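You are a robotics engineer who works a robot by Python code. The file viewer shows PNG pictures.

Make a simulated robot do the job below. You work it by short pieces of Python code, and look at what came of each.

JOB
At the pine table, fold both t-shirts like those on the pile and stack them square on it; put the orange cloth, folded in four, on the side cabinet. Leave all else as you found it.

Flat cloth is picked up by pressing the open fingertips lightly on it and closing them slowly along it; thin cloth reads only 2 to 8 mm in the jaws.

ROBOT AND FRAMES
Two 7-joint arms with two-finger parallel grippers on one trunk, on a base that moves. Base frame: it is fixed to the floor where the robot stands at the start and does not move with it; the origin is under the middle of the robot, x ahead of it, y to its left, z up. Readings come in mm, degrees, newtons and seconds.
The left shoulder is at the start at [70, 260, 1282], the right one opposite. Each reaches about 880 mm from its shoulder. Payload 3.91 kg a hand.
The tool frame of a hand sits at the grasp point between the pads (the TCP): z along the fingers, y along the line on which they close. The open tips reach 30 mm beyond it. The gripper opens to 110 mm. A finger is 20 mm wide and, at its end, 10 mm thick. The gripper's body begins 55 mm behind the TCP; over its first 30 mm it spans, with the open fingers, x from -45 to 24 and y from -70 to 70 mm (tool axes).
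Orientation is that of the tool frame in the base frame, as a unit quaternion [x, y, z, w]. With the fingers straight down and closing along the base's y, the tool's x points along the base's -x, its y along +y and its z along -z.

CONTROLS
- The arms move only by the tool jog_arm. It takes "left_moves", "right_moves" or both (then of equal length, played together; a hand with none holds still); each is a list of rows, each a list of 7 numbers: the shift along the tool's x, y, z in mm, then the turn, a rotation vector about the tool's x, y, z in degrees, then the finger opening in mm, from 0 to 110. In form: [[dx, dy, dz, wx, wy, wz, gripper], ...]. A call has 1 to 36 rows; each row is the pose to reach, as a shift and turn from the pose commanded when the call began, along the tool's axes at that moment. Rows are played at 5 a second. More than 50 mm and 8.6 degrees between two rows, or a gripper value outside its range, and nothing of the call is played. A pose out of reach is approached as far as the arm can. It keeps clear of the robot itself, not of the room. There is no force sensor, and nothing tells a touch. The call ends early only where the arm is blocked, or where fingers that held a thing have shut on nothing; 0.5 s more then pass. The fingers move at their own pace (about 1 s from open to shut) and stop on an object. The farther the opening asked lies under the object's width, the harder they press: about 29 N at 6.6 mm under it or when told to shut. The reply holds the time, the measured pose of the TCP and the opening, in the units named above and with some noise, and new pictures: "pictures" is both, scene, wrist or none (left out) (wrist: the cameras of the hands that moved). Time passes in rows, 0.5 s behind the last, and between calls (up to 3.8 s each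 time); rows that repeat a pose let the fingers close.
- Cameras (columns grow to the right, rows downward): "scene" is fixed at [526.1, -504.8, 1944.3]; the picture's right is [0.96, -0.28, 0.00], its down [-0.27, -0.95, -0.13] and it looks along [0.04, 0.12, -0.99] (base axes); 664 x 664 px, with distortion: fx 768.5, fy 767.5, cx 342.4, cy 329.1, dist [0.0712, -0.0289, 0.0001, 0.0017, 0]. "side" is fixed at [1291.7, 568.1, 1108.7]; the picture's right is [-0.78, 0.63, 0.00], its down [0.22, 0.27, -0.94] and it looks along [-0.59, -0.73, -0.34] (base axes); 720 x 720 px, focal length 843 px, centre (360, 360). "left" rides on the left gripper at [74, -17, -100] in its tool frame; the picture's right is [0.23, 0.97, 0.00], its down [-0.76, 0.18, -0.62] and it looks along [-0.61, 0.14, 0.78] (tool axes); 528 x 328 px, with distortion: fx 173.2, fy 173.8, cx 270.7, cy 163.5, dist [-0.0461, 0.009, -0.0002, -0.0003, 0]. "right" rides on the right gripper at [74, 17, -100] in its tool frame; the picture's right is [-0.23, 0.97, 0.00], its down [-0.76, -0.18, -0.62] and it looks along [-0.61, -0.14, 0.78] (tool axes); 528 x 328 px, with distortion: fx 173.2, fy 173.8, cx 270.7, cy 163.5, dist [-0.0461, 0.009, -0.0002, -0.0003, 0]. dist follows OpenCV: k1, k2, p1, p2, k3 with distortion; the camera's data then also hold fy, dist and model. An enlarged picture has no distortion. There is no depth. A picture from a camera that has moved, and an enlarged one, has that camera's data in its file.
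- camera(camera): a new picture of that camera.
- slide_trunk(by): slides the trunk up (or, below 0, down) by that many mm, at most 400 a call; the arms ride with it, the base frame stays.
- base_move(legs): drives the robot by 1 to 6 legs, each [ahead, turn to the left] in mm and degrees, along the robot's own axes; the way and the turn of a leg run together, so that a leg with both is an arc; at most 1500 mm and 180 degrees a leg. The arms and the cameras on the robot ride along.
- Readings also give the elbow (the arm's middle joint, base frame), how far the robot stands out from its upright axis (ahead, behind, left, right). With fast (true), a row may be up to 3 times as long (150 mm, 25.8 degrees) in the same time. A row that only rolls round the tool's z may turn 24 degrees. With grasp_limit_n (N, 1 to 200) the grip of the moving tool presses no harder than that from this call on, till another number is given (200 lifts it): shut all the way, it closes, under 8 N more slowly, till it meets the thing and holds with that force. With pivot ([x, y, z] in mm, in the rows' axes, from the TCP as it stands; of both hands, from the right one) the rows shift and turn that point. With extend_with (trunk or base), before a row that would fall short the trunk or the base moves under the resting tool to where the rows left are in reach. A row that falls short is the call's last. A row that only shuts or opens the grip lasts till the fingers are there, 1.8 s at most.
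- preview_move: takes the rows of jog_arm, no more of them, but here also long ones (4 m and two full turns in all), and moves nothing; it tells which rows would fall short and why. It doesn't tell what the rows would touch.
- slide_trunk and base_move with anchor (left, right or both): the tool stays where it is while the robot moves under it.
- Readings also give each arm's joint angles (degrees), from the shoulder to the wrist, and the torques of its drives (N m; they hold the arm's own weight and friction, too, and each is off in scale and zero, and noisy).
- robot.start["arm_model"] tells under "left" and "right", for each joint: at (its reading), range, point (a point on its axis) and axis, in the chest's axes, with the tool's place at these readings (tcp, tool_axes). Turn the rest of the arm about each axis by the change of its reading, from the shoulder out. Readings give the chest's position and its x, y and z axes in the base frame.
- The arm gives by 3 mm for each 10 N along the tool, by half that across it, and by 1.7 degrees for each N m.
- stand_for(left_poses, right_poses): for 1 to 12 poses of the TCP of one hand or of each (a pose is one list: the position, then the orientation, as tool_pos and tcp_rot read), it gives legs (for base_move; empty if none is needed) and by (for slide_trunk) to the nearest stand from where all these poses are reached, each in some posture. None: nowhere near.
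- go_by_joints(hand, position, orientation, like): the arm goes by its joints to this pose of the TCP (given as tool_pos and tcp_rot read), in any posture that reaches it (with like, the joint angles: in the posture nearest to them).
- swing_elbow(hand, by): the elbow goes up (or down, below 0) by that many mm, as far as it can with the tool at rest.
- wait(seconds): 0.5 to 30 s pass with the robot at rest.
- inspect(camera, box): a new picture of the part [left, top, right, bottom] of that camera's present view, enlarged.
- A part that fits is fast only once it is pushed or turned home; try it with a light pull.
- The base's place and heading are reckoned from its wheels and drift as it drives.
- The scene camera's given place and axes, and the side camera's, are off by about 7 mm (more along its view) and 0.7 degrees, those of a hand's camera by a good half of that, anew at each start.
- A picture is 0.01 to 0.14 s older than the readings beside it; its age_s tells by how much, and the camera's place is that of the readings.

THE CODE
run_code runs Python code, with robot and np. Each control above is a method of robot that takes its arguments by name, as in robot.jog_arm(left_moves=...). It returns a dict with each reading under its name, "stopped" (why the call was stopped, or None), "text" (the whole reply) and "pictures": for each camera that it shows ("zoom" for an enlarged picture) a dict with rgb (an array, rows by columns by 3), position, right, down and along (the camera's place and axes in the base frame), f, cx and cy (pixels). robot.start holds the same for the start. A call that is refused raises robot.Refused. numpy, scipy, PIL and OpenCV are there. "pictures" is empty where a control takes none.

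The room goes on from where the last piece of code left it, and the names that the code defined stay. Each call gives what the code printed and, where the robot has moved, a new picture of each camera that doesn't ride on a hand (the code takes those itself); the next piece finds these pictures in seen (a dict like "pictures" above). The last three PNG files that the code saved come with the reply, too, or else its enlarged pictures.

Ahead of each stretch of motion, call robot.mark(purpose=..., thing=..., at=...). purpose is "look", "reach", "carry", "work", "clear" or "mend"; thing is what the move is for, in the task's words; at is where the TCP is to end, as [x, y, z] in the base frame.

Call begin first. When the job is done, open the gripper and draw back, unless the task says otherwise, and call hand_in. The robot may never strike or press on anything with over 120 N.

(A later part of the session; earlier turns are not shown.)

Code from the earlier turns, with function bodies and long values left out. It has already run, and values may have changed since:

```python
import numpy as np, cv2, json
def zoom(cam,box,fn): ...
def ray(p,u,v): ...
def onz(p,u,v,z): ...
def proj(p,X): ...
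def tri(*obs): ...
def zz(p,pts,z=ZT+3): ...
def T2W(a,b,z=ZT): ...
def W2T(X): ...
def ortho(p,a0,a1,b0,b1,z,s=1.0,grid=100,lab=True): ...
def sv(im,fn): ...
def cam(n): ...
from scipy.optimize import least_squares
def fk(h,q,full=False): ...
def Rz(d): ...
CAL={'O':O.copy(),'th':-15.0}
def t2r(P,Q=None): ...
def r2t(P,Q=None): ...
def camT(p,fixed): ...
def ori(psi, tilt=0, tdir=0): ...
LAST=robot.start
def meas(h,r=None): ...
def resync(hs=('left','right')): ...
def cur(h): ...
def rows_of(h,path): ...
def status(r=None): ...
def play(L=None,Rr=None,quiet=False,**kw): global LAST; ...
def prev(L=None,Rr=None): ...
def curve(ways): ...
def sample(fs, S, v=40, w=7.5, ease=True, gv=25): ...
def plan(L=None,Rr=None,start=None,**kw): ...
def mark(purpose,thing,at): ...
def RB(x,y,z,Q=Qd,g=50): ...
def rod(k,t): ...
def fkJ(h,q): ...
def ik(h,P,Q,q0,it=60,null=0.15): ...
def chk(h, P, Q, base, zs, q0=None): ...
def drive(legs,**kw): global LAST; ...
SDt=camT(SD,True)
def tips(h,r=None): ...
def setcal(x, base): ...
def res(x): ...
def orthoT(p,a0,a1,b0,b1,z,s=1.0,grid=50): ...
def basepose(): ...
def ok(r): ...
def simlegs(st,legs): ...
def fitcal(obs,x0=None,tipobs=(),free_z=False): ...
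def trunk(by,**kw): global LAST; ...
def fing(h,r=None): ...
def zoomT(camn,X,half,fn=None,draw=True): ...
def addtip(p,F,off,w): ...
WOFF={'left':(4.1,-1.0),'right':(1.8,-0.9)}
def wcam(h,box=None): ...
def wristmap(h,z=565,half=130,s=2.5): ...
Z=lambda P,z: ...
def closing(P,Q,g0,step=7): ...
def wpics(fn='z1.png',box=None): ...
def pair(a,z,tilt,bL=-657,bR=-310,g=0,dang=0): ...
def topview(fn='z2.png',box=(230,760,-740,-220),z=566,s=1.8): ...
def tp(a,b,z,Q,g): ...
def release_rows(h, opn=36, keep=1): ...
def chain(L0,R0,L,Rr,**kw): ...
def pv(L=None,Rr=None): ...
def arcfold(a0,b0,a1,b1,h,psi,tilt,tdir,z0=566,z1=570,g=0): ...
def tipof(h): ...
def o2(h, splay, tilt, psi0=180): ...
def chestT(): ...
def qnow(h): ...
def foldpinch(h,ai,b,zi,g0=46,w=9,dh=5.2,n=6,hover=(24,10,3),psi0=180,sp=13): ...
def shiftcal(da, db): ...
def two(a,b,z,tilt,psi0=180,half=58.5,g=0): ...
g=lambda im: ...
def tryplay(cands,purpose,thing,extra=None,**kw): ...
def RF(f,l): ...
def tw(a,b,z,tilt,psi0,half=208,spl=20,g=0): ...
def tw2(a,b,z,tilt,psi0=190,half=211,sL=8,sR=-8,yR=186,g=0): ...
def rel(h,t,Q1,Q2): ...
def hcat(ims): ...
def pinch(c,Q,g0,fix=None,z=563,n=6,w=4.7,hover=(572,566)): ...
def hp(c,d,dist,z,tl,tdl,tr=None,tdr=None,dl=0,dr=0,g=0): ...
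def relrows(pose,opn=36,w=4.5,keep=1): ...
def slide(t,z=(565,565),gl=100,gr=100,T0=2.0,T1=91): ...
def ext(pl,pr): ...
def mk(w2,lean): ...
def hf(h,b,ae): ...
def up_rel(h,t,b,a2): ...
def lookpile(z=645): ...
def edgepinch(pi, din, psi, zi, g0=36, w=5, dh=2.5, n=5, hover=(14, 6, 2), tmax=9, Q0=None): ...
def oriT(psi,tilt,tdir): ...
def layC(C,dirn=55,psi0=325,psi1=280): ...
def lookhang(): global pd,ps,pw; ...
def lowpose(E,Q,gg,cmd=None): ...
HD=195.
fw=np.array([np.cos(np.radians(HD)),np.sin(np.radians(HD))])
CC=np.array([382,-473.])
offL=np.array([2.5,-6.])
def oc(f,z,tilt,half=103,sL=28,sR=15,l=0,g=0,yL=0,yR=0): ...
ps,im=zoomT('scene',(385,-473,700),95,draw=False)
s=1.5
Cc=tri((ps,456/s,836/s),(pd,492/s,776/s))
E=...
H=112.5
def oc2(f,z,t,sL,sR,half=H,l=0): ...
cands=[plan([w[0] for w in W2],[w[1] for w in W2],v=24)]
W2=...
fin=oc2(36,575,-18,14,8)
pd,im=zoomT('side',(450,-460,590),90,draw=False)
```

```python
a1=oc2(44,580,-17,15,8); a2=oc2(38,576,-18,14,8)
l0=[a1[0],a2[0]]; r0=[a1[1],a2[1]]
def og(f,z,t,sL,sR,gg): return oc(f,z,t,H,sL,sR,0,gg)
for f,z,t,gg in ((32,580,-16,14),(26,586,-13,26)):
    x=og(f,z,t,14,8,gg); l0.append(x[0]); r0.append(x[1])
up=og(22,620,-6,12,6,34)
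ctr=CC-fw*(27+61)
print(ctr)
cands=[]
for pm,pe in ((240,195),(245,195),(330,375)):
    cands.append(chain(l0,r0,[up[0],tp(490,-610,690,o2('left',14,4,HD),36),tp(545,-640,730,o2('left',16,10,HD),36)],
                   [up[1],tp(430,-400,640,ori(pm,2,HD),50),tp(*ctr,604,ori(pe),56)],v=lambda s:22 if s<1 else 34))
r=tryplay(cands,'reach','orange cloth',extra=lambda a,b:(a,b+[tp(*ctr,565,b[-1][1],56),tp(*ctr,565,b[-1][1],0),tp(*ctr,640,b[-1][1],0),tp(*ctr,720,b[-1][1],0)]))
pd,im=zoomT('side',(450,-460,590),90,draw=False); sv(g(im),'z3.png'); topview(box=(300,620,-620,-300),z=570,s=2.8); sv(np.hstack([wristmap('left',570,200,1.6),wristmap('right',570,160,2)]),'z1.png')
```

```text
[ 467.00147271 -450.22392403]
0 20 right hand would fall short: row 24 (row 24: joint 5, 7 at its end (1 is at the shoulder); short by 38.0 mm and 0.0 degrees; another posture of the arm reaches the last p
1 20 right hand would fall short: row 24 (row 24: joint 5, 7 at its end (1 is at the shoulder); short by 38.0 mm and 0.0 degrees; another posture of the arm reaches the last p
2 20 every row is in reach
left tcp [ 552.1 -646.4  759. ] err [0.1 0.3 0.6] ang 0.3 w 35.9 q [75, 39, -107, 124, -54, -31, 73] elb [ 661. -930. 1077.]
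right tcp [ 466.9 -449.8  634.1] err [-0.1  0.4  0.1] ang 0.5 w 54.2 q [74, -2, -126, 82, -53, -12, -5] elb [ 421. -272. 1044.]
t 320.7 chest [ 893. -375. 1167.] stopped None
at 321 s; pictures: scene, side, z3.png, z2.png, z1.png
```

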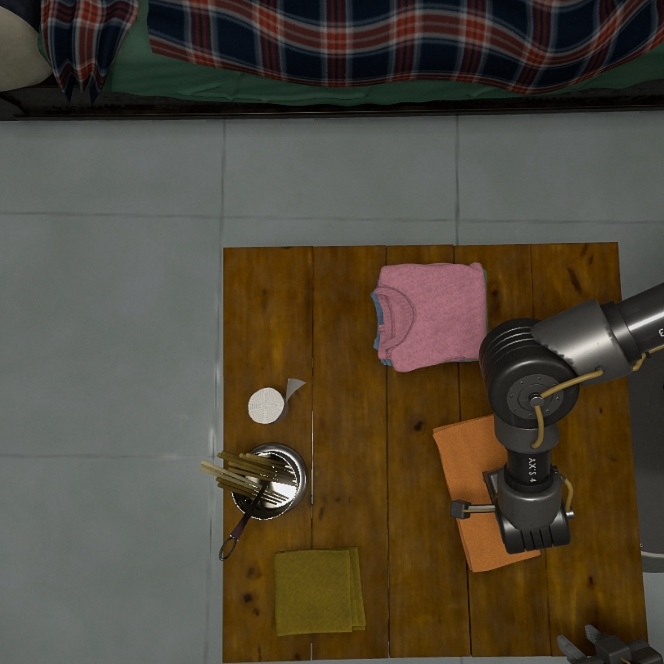

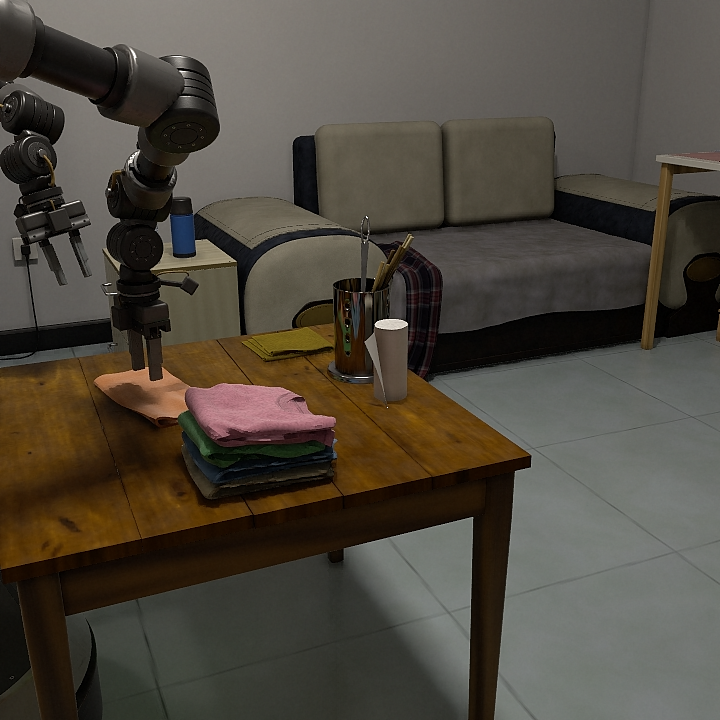

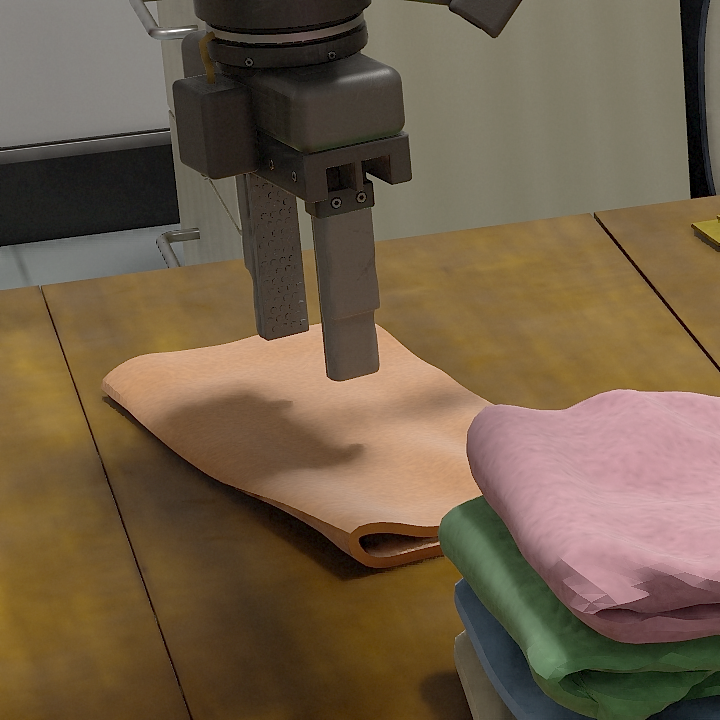

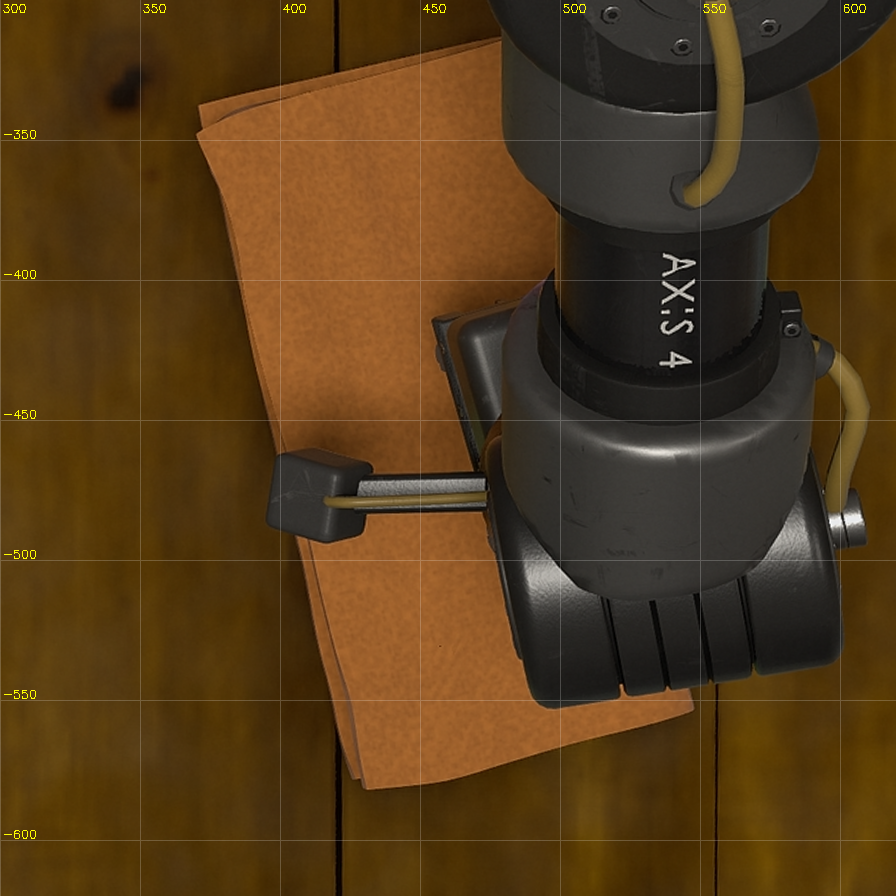

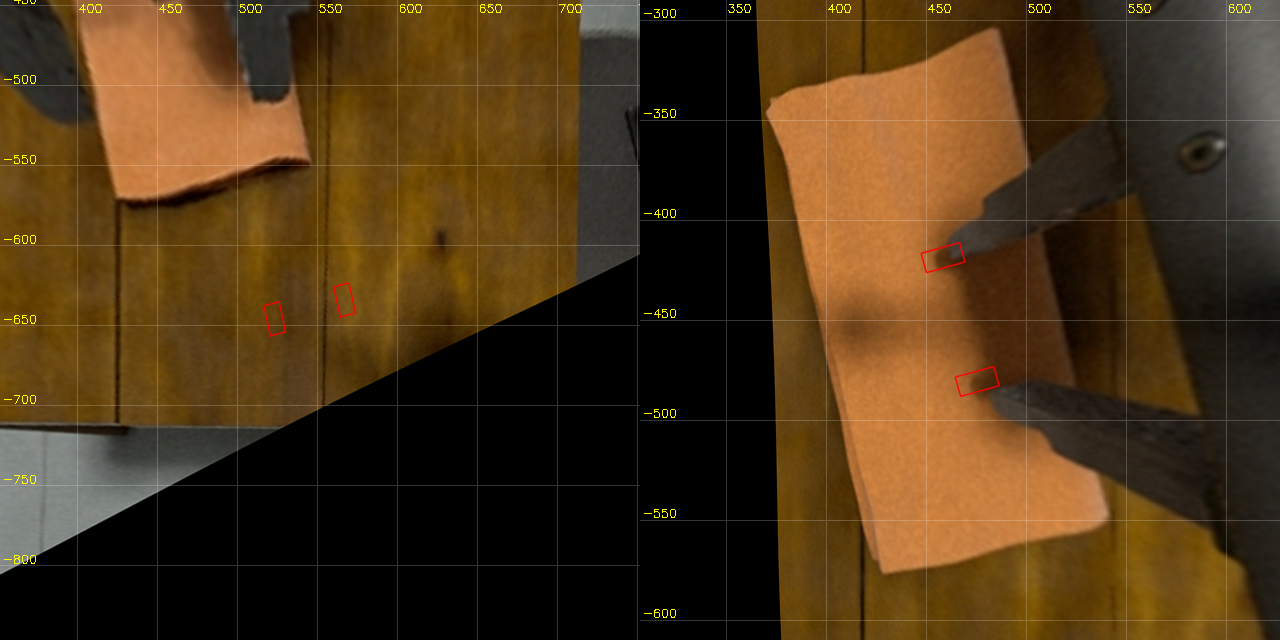

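```python
Qr=ori(374)
pr=pinch((460.5,-444.5),Qr,56,None,z=566.3,n=6,hover=(588,574,569))
pr[0]=tp(462,-446,588,Qr,56)
r=tryplay([(None,pr)],'work','orange cloth')
pw=wcam('right',[140,0,400,200]); sv(cv2.resize(g(pw['rgb']),None,fx=1.8,fy=1.8),'z1.png'); pd,im=zoomT('side',(460,-445,590),80,draw=False); sv(g(im),'z3.png'); topview(box=(300,620,-620,-300),z=570,s=2.8);
```

```text
0 12 every row is in reach
left tcp [ 552.4 -646.4  758.9] err [0.4 0.3 0.5] ang 0.3 w 35.9 q [75, 39, -107, 124, -54, -31, 73] elb [ 661. -930. 1077.]
right tcp [ 460.1 -444.7  599.9] err [-0.4 -0.2  3.6] ang 0.5 w 9.0 q [68, -1, -124, 75, -52, -13, -11] elb [ 431. -263. 1011.]
t 325.1 chest [ 894. -375. 1167.] stopped None
at 325 s; pictures: scene, side, z1.png, z3.png, z2.png
```

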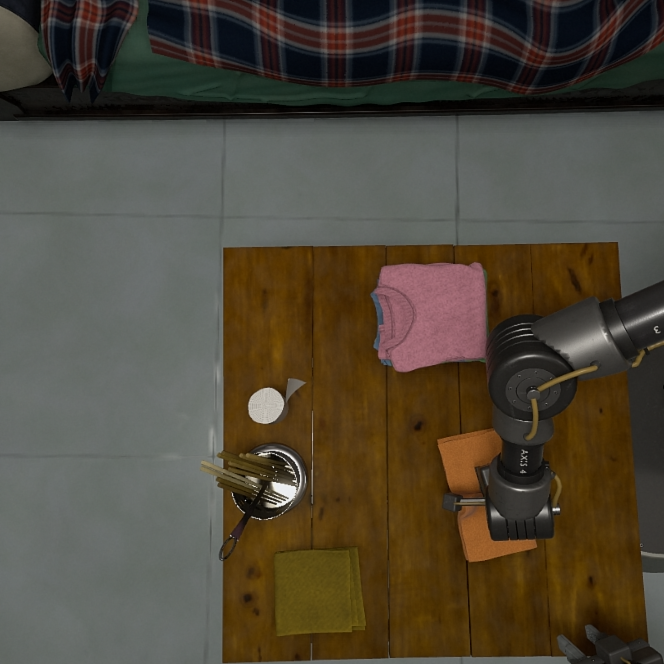

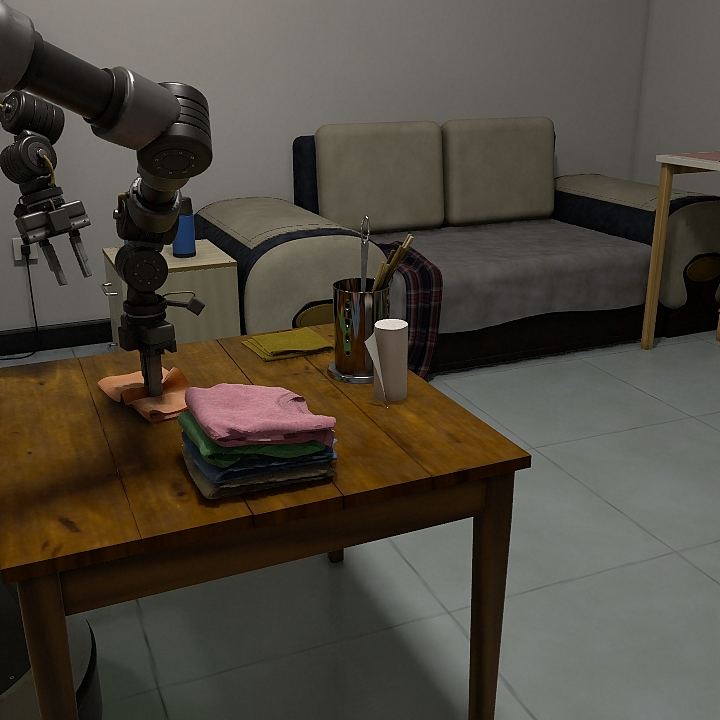

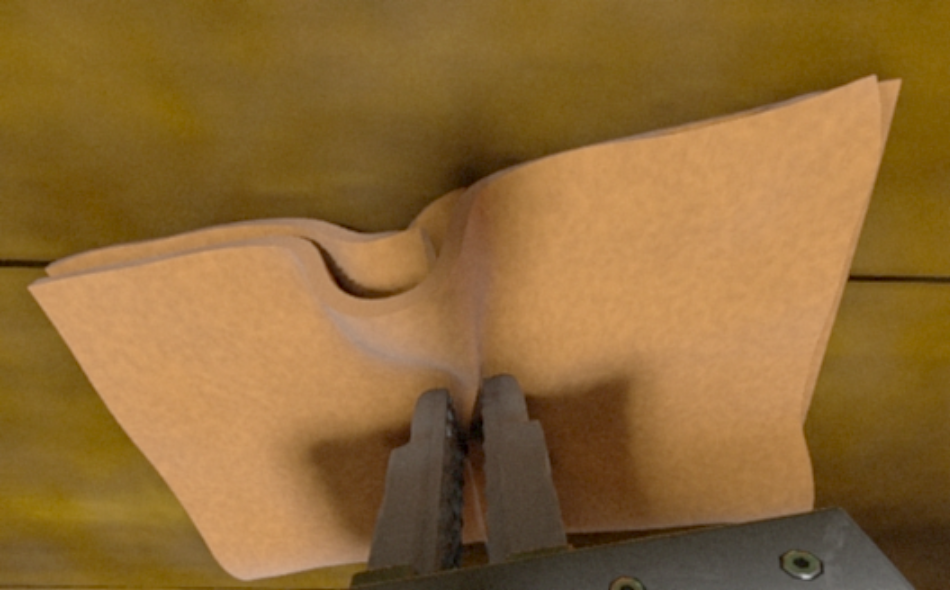

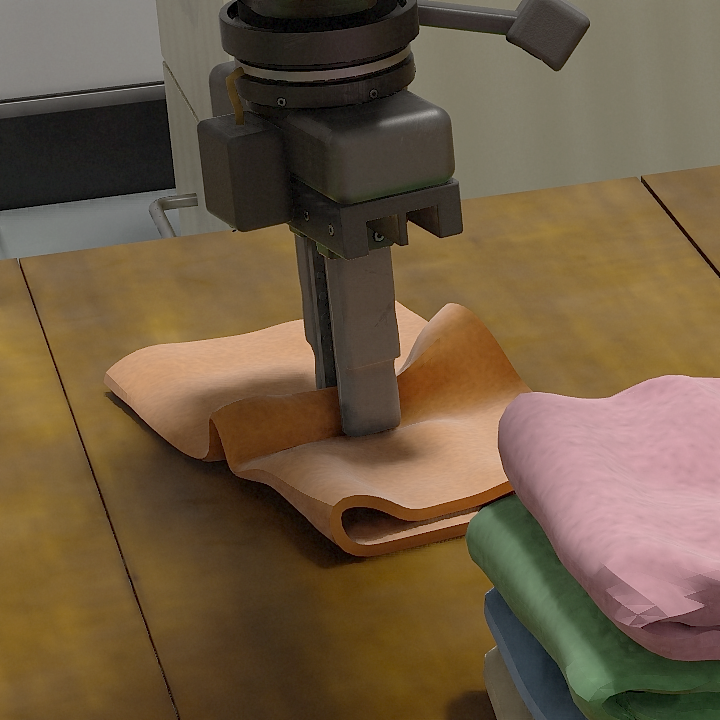

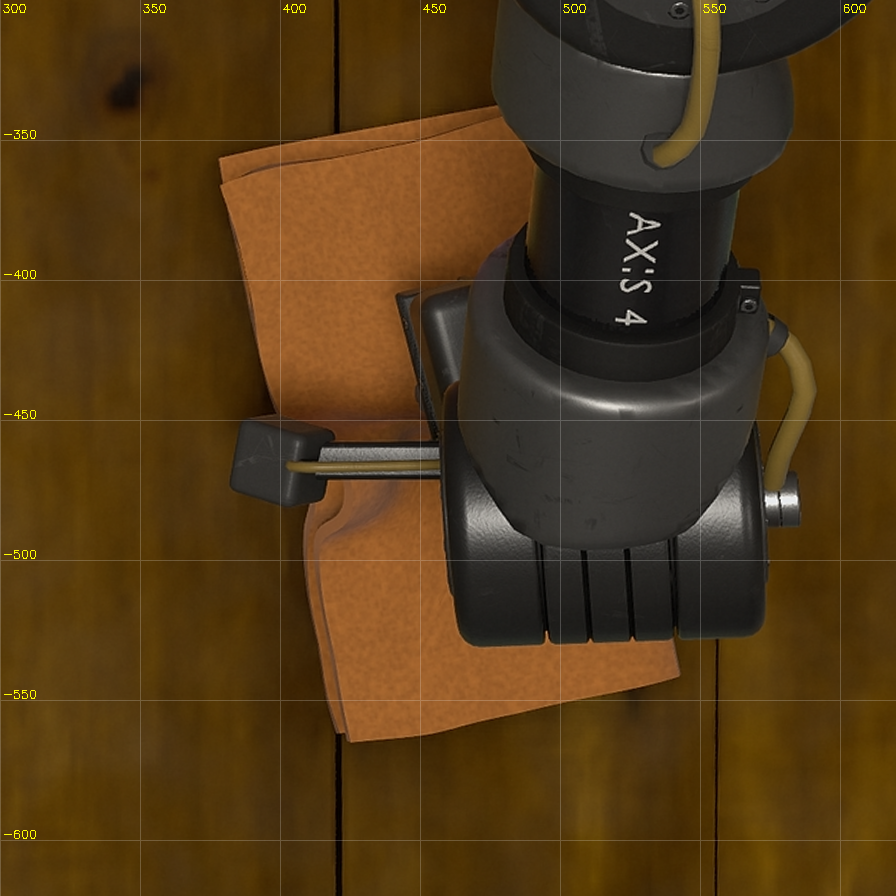

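```python
t0=tipof('right')
pr=plan(None,[tp(t0[0],t0[1],620,Qr,0),tp(t0[0]+4,t0[1]+2,715,ori(374),0)],v=24)[1]
r=tryplay([(None,pr)],'work','orange cloth')
pw=wcam('right',[140,0,400,200]); sv(cv2.resize(g(pw['rgb']),None,fx=1.8,fy=1.8),'z1.png'); pd,im=zoomT('side',(460,-445,660),80,draw=False); sv(g(im),'z3.png'); topview(box=(340,580,-560,-320),z=660,s=3.5);
```

```text
0 8 every row is in reach
left tcp [ 551.9 -646.7  758.7] err [-0.1  0.   0.3] ang 0.3 w 35.9 q [75, 39, -107, 124, -54, -31, 73] elb [ 660. -931. 1076.]
right tcp [ 464.6 -442.5  744.8] err [ 0.1 -0.  -0.2] ang 0.2 w 7.4 q [84, 4, -116, 99, -65, -10, 6] elb [ 394. -244. 1112.]
t 327.2 chest [ 893. -376. 1166.] stopped None
at 328 s; pictures: scene, side, z1.png, z3.png, z2.png
```

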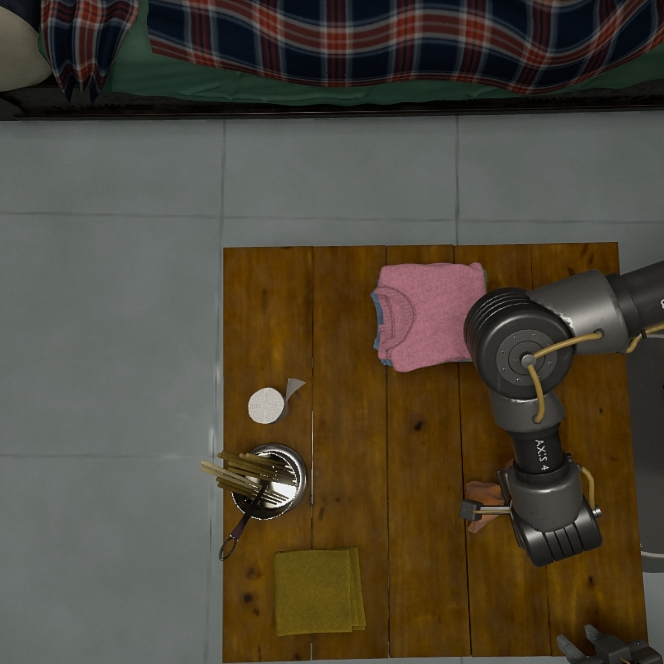

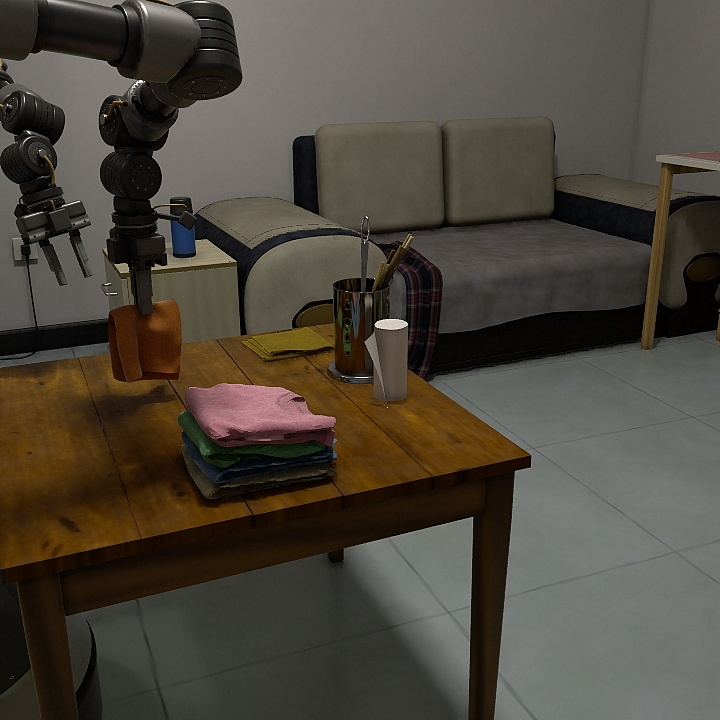

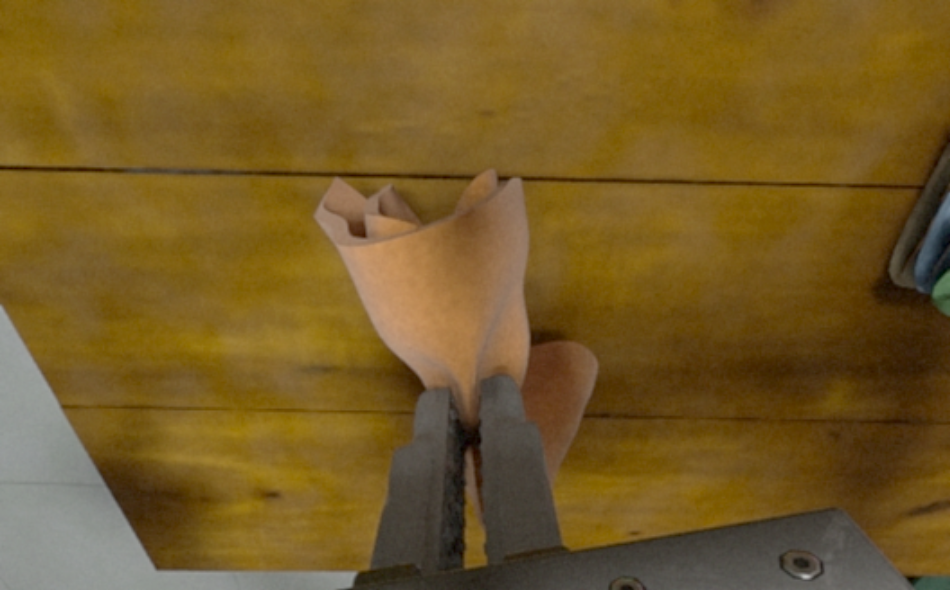

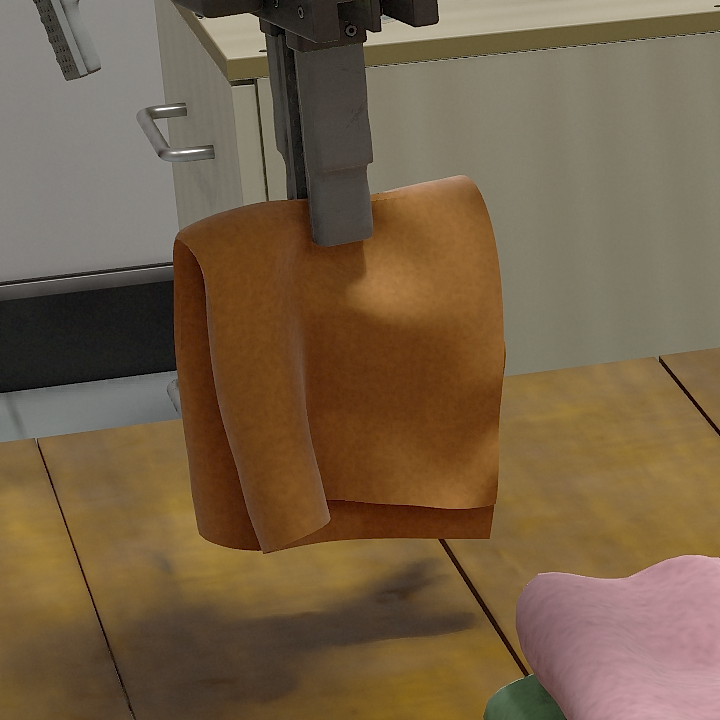

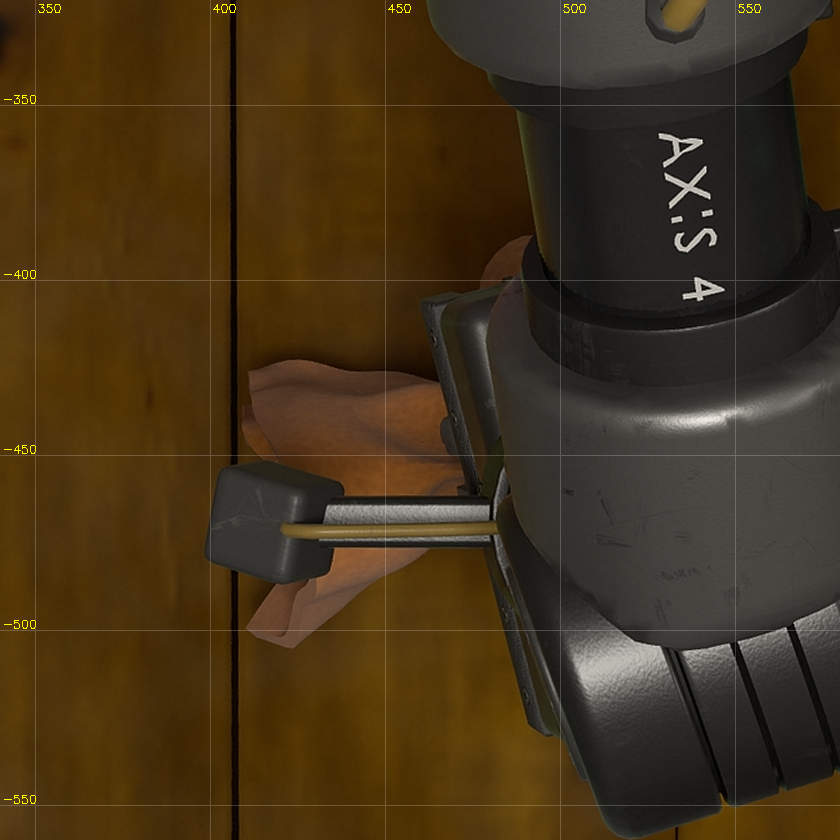

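```python
def simdrive(legs,p0=None,k=0.965):
    x,y,h=basepose() if p0 is None else p0; pts=[]
    for d,t in legs:
        n=40
        for i in range(n):
            h+=t*k/n/2; x+=d/n*np.cos(np.radians(h)); y+=d/n*np.sin(np.radians(h)); h+=t*k/n/2; pts.append((x,y,h))
        print('  leg',d,t,'->',round(x),round(y),round(h,1))
    return np.array(pts)
def boxd(P,b): return np.hypot(np.maximum(0,np.maximum(b[0]-P[:,0],P[:,0]-b[1])),np.maximum(0,np.maximum(b[2]-P[:,1],P[:,1]-b[3])))
OB={'SE leg':(640,697,-697,-640),'NE leg':(640,697,-80,-23),'SW leg':(23,80,-697,-640),'cab':(0,390,-1955,-1595),'strip':(-150,-20,-1550,-1368),'fridge':(935,1480,-2600,-2000)}
print(basepose())
legs=[[-280,58],[470,22],[620,-72]]
P=simdrive(legs); print({k:round(float(boxd(P,b).min()-280)) for k,b in OB.items()})
```

```text
(np.float64(894.7648742902315), np.float64(-378.8494207263868), np.float64(195.07457529540523))
  leg -280 58 -> 1091 -195 251.0
  leg 470 22 -> 1024 -658 272.3
  leg 620 -72 -> 711 -1149 202.8
{'SE leg': 46, 'NE leg': 81, 'SW leg': 496, 'cab': 269, 'strip': 483, 'fridge': 600}
at 328 s; pictures: none, as the robot has not moved
```

```python
legs=[[-280,58],[470,24],[630,-74]]
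P=simdrive(legs); print({k:round(float(boxd(P,b).min()-280)) for k,b in OB.items()})
mark('carry','orange cloth',(150,-1650,545)); r=drive(legs); status()
wpics('z1.png'); pd,im=zoomT('side',(176,-1775,560),80,draw=False); sv(cv2.resize(g(im),None,fx=1.6,fy=1.6,interpolation=cv2.INTER_CUBIC),'z3.png')
```

```text
leg -280 58 -> 1091 -195 251.0
  leg 470 24 -> 1031 -658 274.2
  leg 630 -74 -> 723 -1161 202.8
{'SE leg': 53, 'NE leg': 81, 'SW leg': 513, 'cab': 267, 'strip': 491, 'fridge': 585}
base [  709. -1138.    -5.] -157.92542470459477 stands [530.0, 280.0, 550.0, 330.0] None
left tcp [  402.  -1449.3   758.5] err [0. 0. 0.] ang 0.0 w 35.9 q [75, 39, -107, 124, -54, -31, 73] elb [  544. -1718.  1075.]
right tcp [  291.2 -1256.9   744.3] err [0. 0. 0.] ang 0.0 w 6.6 q [84, 4, -116, 99, -65, -10, 6] elb [  199. -1068.  1112.]
t 336.8 chest [  708. -1140.  1166.] stopped None
at 337 s; pictures: scene, side, z1.png, z3.png
```

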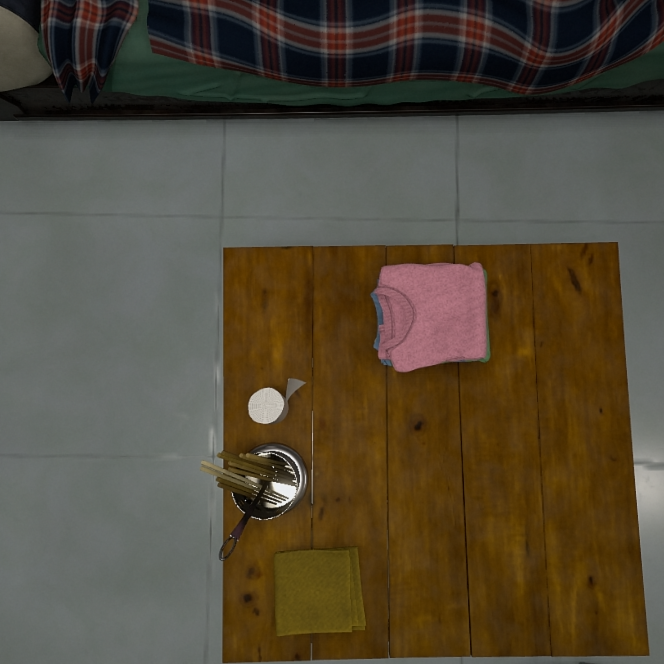

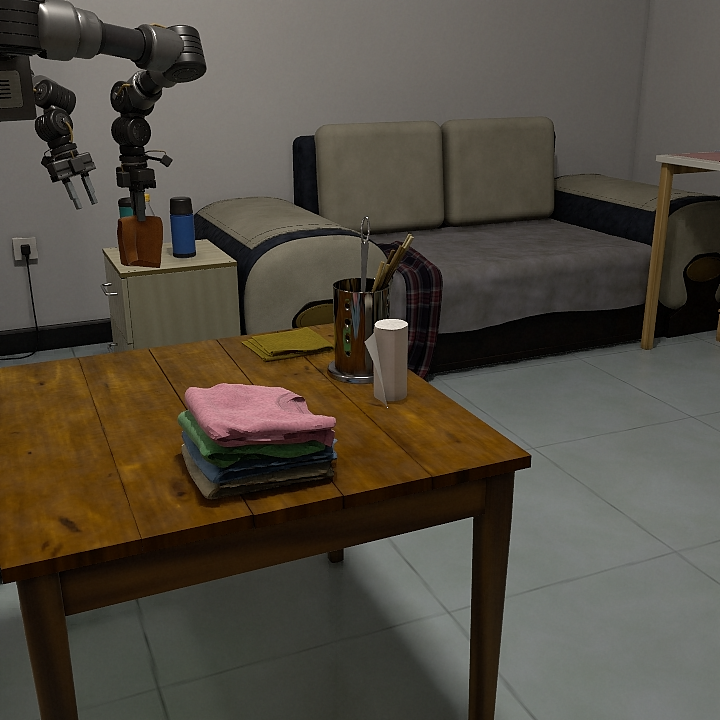

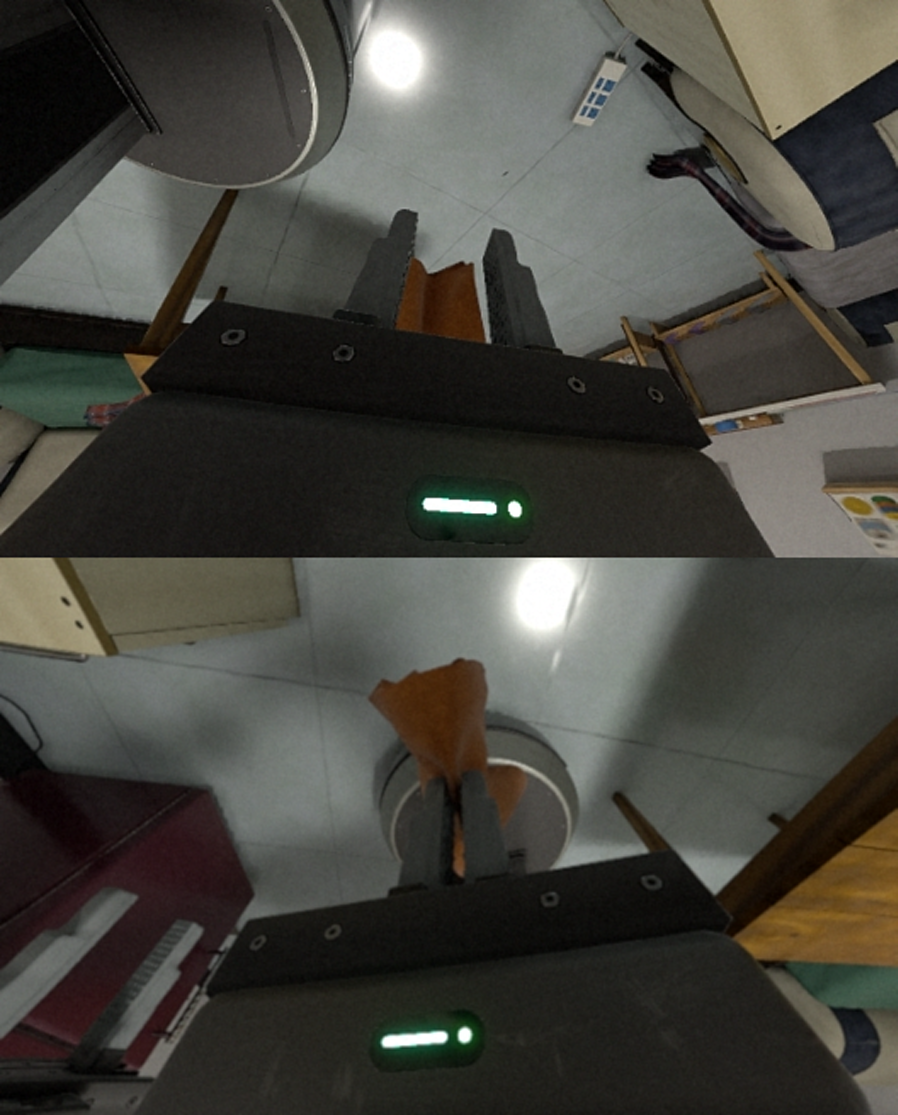

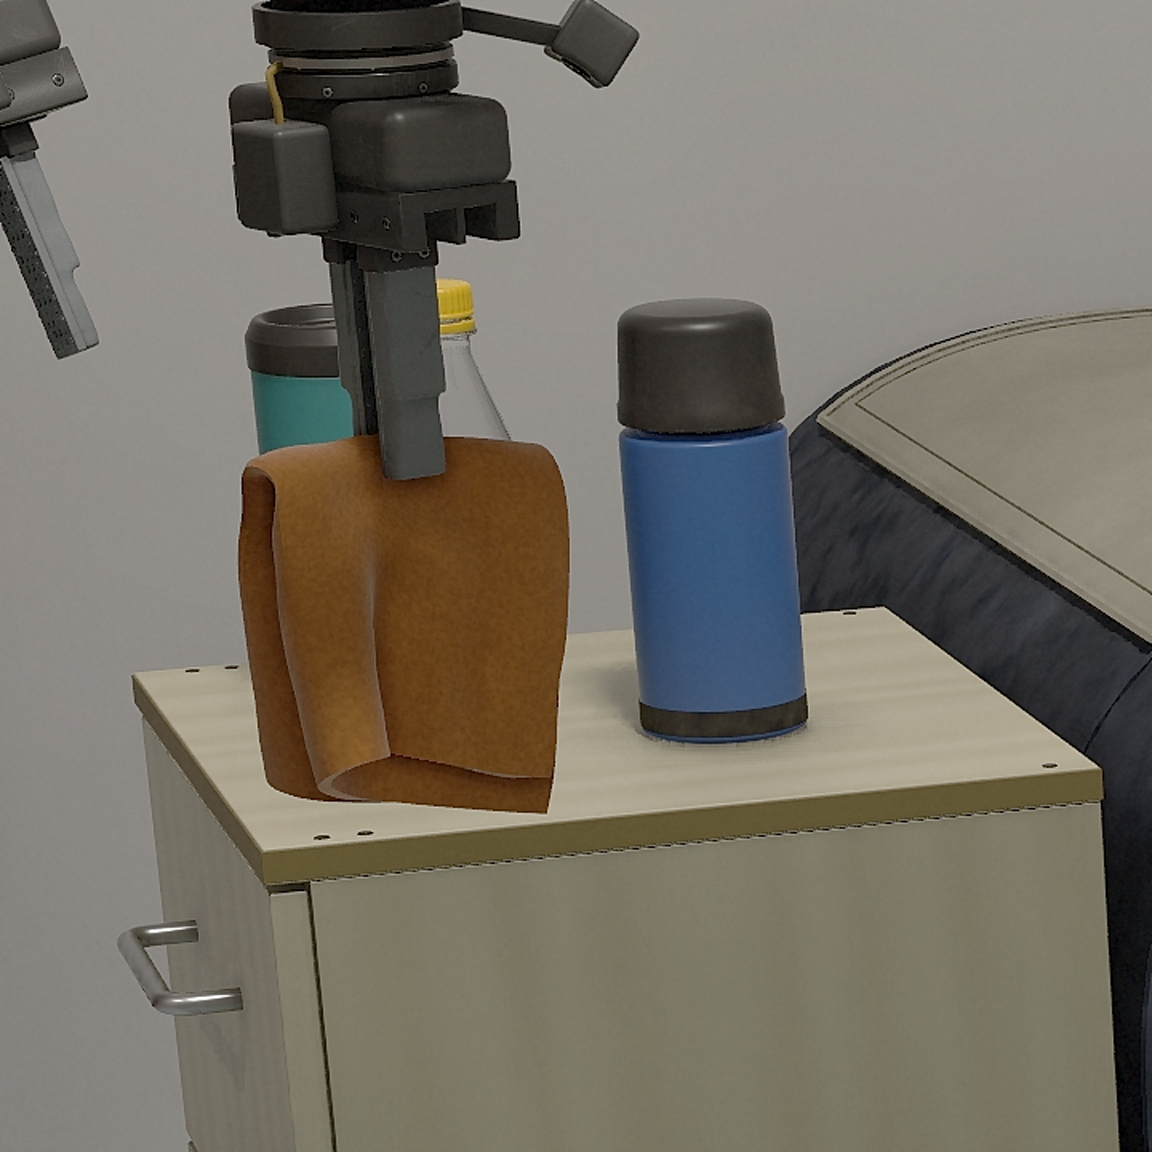

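```python
rawL,rawR=cam('left'),cam('right')
def fixw(p,h):
    p=camT(p,False); p['position']=p['position']+WOFF[h][0]*p['right']+WOFF[h][1]*p['down']; return p
s=1.6
pdc=pd
FR,FL=fing('right'),fing('left')
print([ (proj(pdc,F)*s).round().tolist() for F in FR]); print([ (proj(pdc,F)*s).round().tolist() for F in FL])
print('NE',tri((pdc,262/s,852/s),(fixw(rawR,'right'),106/1.7,97/1.7)),'NW',tri((pdc,1102/s,769/s),(fixw(rawL,'left'),776/1.7,137/1.7)))
for z in (490,500):
    print(z,[onz(pdc,u/s,v/s,z).round() for u,v in ((262,852),(1102,769),(886,607),(133,674),(724,742),(640,728),(808,718))])
sv(cv2.resize(np.vstack([g(rawL['rgb']),g(rawR['rgb'])]),None,fx=2.2,fy=2.2,interpolation=cv2.INTER_CUBIC),'z1.png')
```

```text
[[[487.0, 448.0], [536.0, 440.0], [521.0, 437.0], [472.0, 444.0]], [[497.0, 450.0], [547.0, 443.0], [562.0, 446.0], [512.0, 454.0]]]
[[[104.0, 348.0], [81.0, 357.0], [57.0, 364.0], [80.0, 356.0]], [[189.0, 320.0], [166.0, 328.0], [189.0, 321.0], [212.0, 312.0]]]
NE (array([  321.3, -1672.4,   466.9]), [17.7, 17.7]) NW (array([  -20.9, -1620.5,   502.2]), [15.3, 15.3])
490 [array([  345., -1614.,   490.]), array([  -12., -1616.,   490.]), array([   -8., -1983.,   490.]), array([  347., -1978.,   490.]), array([  127., -1733.,   490.]), array([  155., -1775.,   490.]), array([   82., -1764.,   490.])]
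500 [array([  350., -1573.,   500.]), array([-1.000e+00, -1.576e+03,  5.000e+02]), array([    3., -1937.,   500.]), array([  352., -1932.,   500.]), array([  136., -1690.,   500.]), array([  164., -1731.,   500.]), array([   92., -1721.,   500.])]
at 337 s; pictures: z1.png
```

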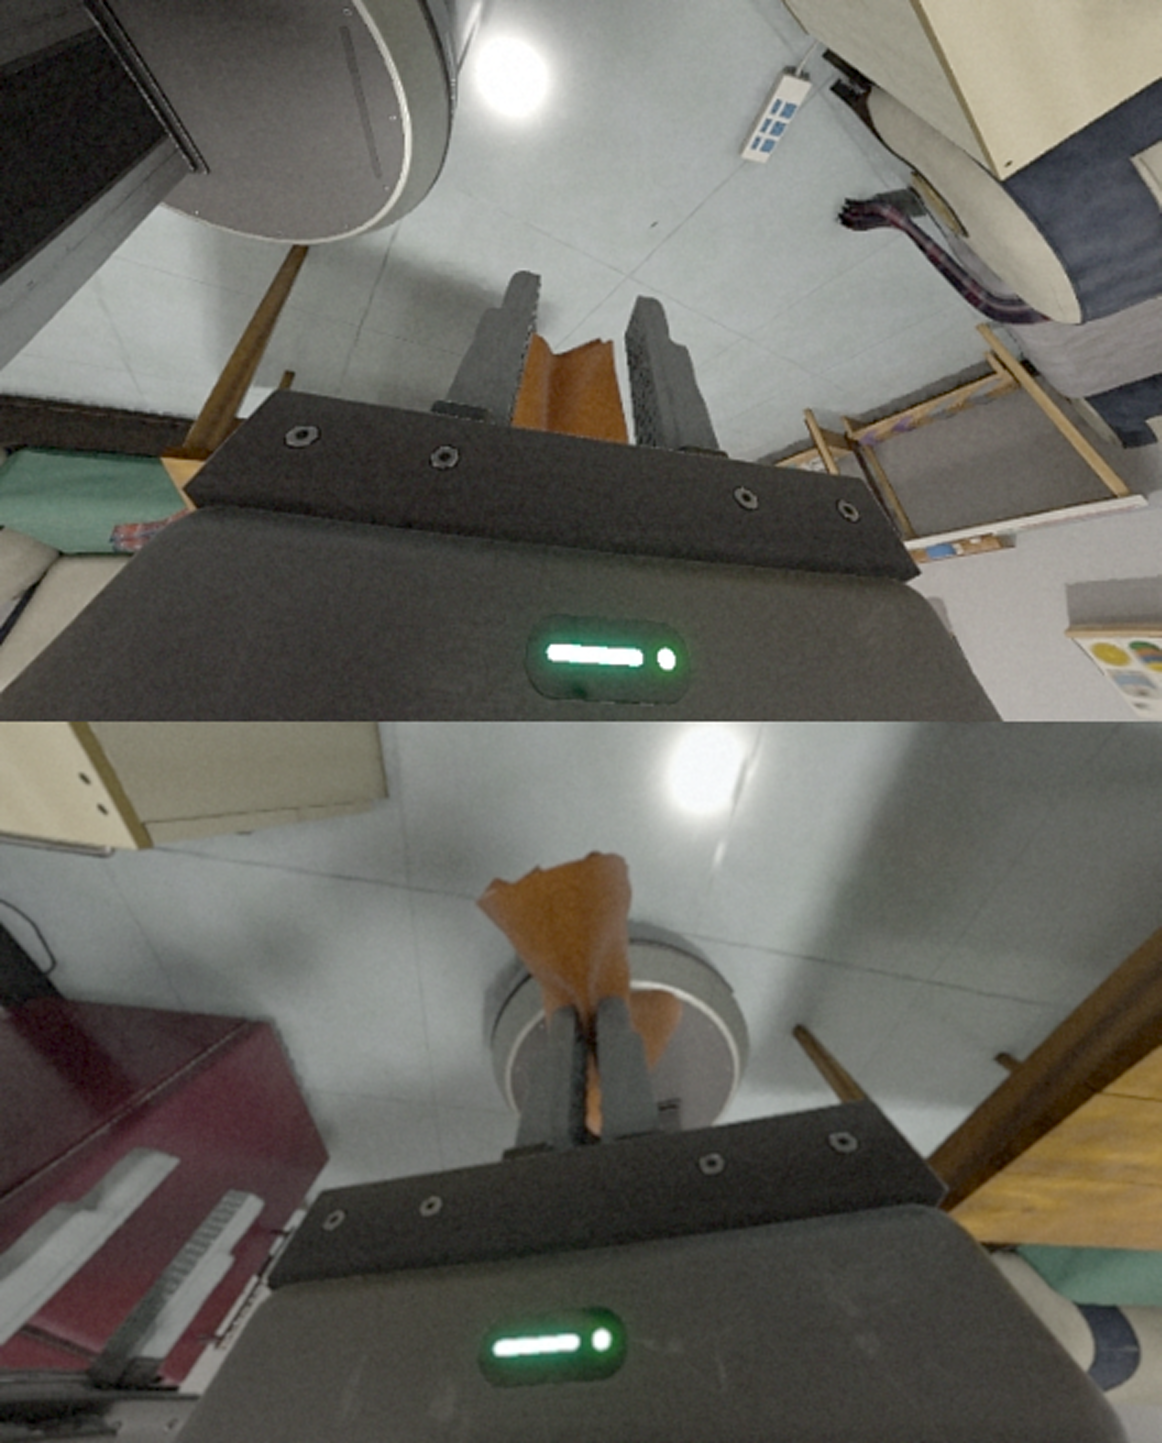

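```python
base_r=np.array([*LAST['robot x, y, heading'][:2],0.]); hr=LAST['robot x, y, heading'][2]
tipR_r=t2r((FR[1][2]+FR[1][3])/2); tipL_r=t2r(FL[1].mean(0))
def setc(x):
    CAL['th']=hr-x[2]; CAL['O']=base_r-Rz(CAL['th'])@[x[0],x[1],0]+[0,0,CAL['O'][2]]
def res(x):
    setc(x); zc=x[3]; L,Rr=fixw(rawL,'left'),fixw(rawR,'right')
    NE=onz(pdc,262/s,852/s,zc); NW=onz(pdc,1102/s,769/s,zc)
    out=list(proj(L,NW)[0]-np.array([1000,180])/2.2)+list(proj(Rr,NE)[0]-np.array([135,127])/2.2)
    out+=list(proj(L,np.array([718,-720,563.]))[0]-np.array([161,458])/2.2)
    out+=list((proj(Rr,np.array([NE[0]-15,NE[1]-1,3.]))[0]-np.array([388,76])/2.2)*.5)
    out+=list((proj(pdc,r2t(tipR_r))[0]-np.array([415,477])/s)*.3)+list((proj(pdc,r2t(tipL_r))[0]-np.array([78,352])/s)*.3)
    return out
f=least_squares(res,[*basepose(),495],x_scale=[10,10,1,10]); setc(f.x); print(f.x.round(1),np.round(f.fun,1)); zc=f.x[3]
print([onz(pdc,u/s,v/s,zc).round() for u,v in ((262,852),(1102,769),(886,607),(133,674),(724,742),(640,728),(808,718))])
status()
```

```text
[  750.7 -1110.2  -157.    491.3] [ 0.8 -2.2  2.8 -1.9  0.5 -6.8  0.4  0.7  1.3 -1.3 -2.2 -2.5]
[array([  346., -1609.,   491.]), array([  -10., -1611.,   491.]), array([   -7., -1978.,   491.]), array([  348., -1972.,   491.]), array([  128., -1727.,   491.]), array([  156., -1769.,   491.]), array([   83., -1758.,   491.])]
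left tcp [  448.8 -1425.9   758.5] err [0. 0. 0.] ang 0.0 w 35.9 q [75, 39, -107, 124, -54, -31, 73] elb [  595. -1693.  1075.]
right tcp [  335.  -1235.3   744.3] err [0. 0. 0.] ang 0.0 w 6.6 q [84, 4, -116, 99, -65, -10, 6] elb [  240. -1048.  1112.]
t 336.8 chest [  750. -1112.  1166.] stopped None
at 337 s; pictures: none, as the robot has not moved
```

```python
pd2,im=zoomT('side',(-20,-1700,540),60,draw=False); sv(cv2.resize(g(im),None,fx=1.4,fy=1.4,interpolation=cv2.INTER_CUBIC),'z3.png')
pl2=wcam('left',[368,0,528,160]); sv(cv2.resize(g(pl2['rgb']),None,fx=2,fy=2,interpolation=cv2.INTER_CUBIC),'z1.png')
c=SDt['rgb'][185:285,95:245]; sv(cv2.resize(g(c),None,fx=7,fy=7,interpolation=cv2.INTER_CUBIC),'z2.png'); print(pl2['rgb'].shape)
```

```text
(328, 528, 3)
at 337 s; pictures: z3.png, z1.png, z2.png
```

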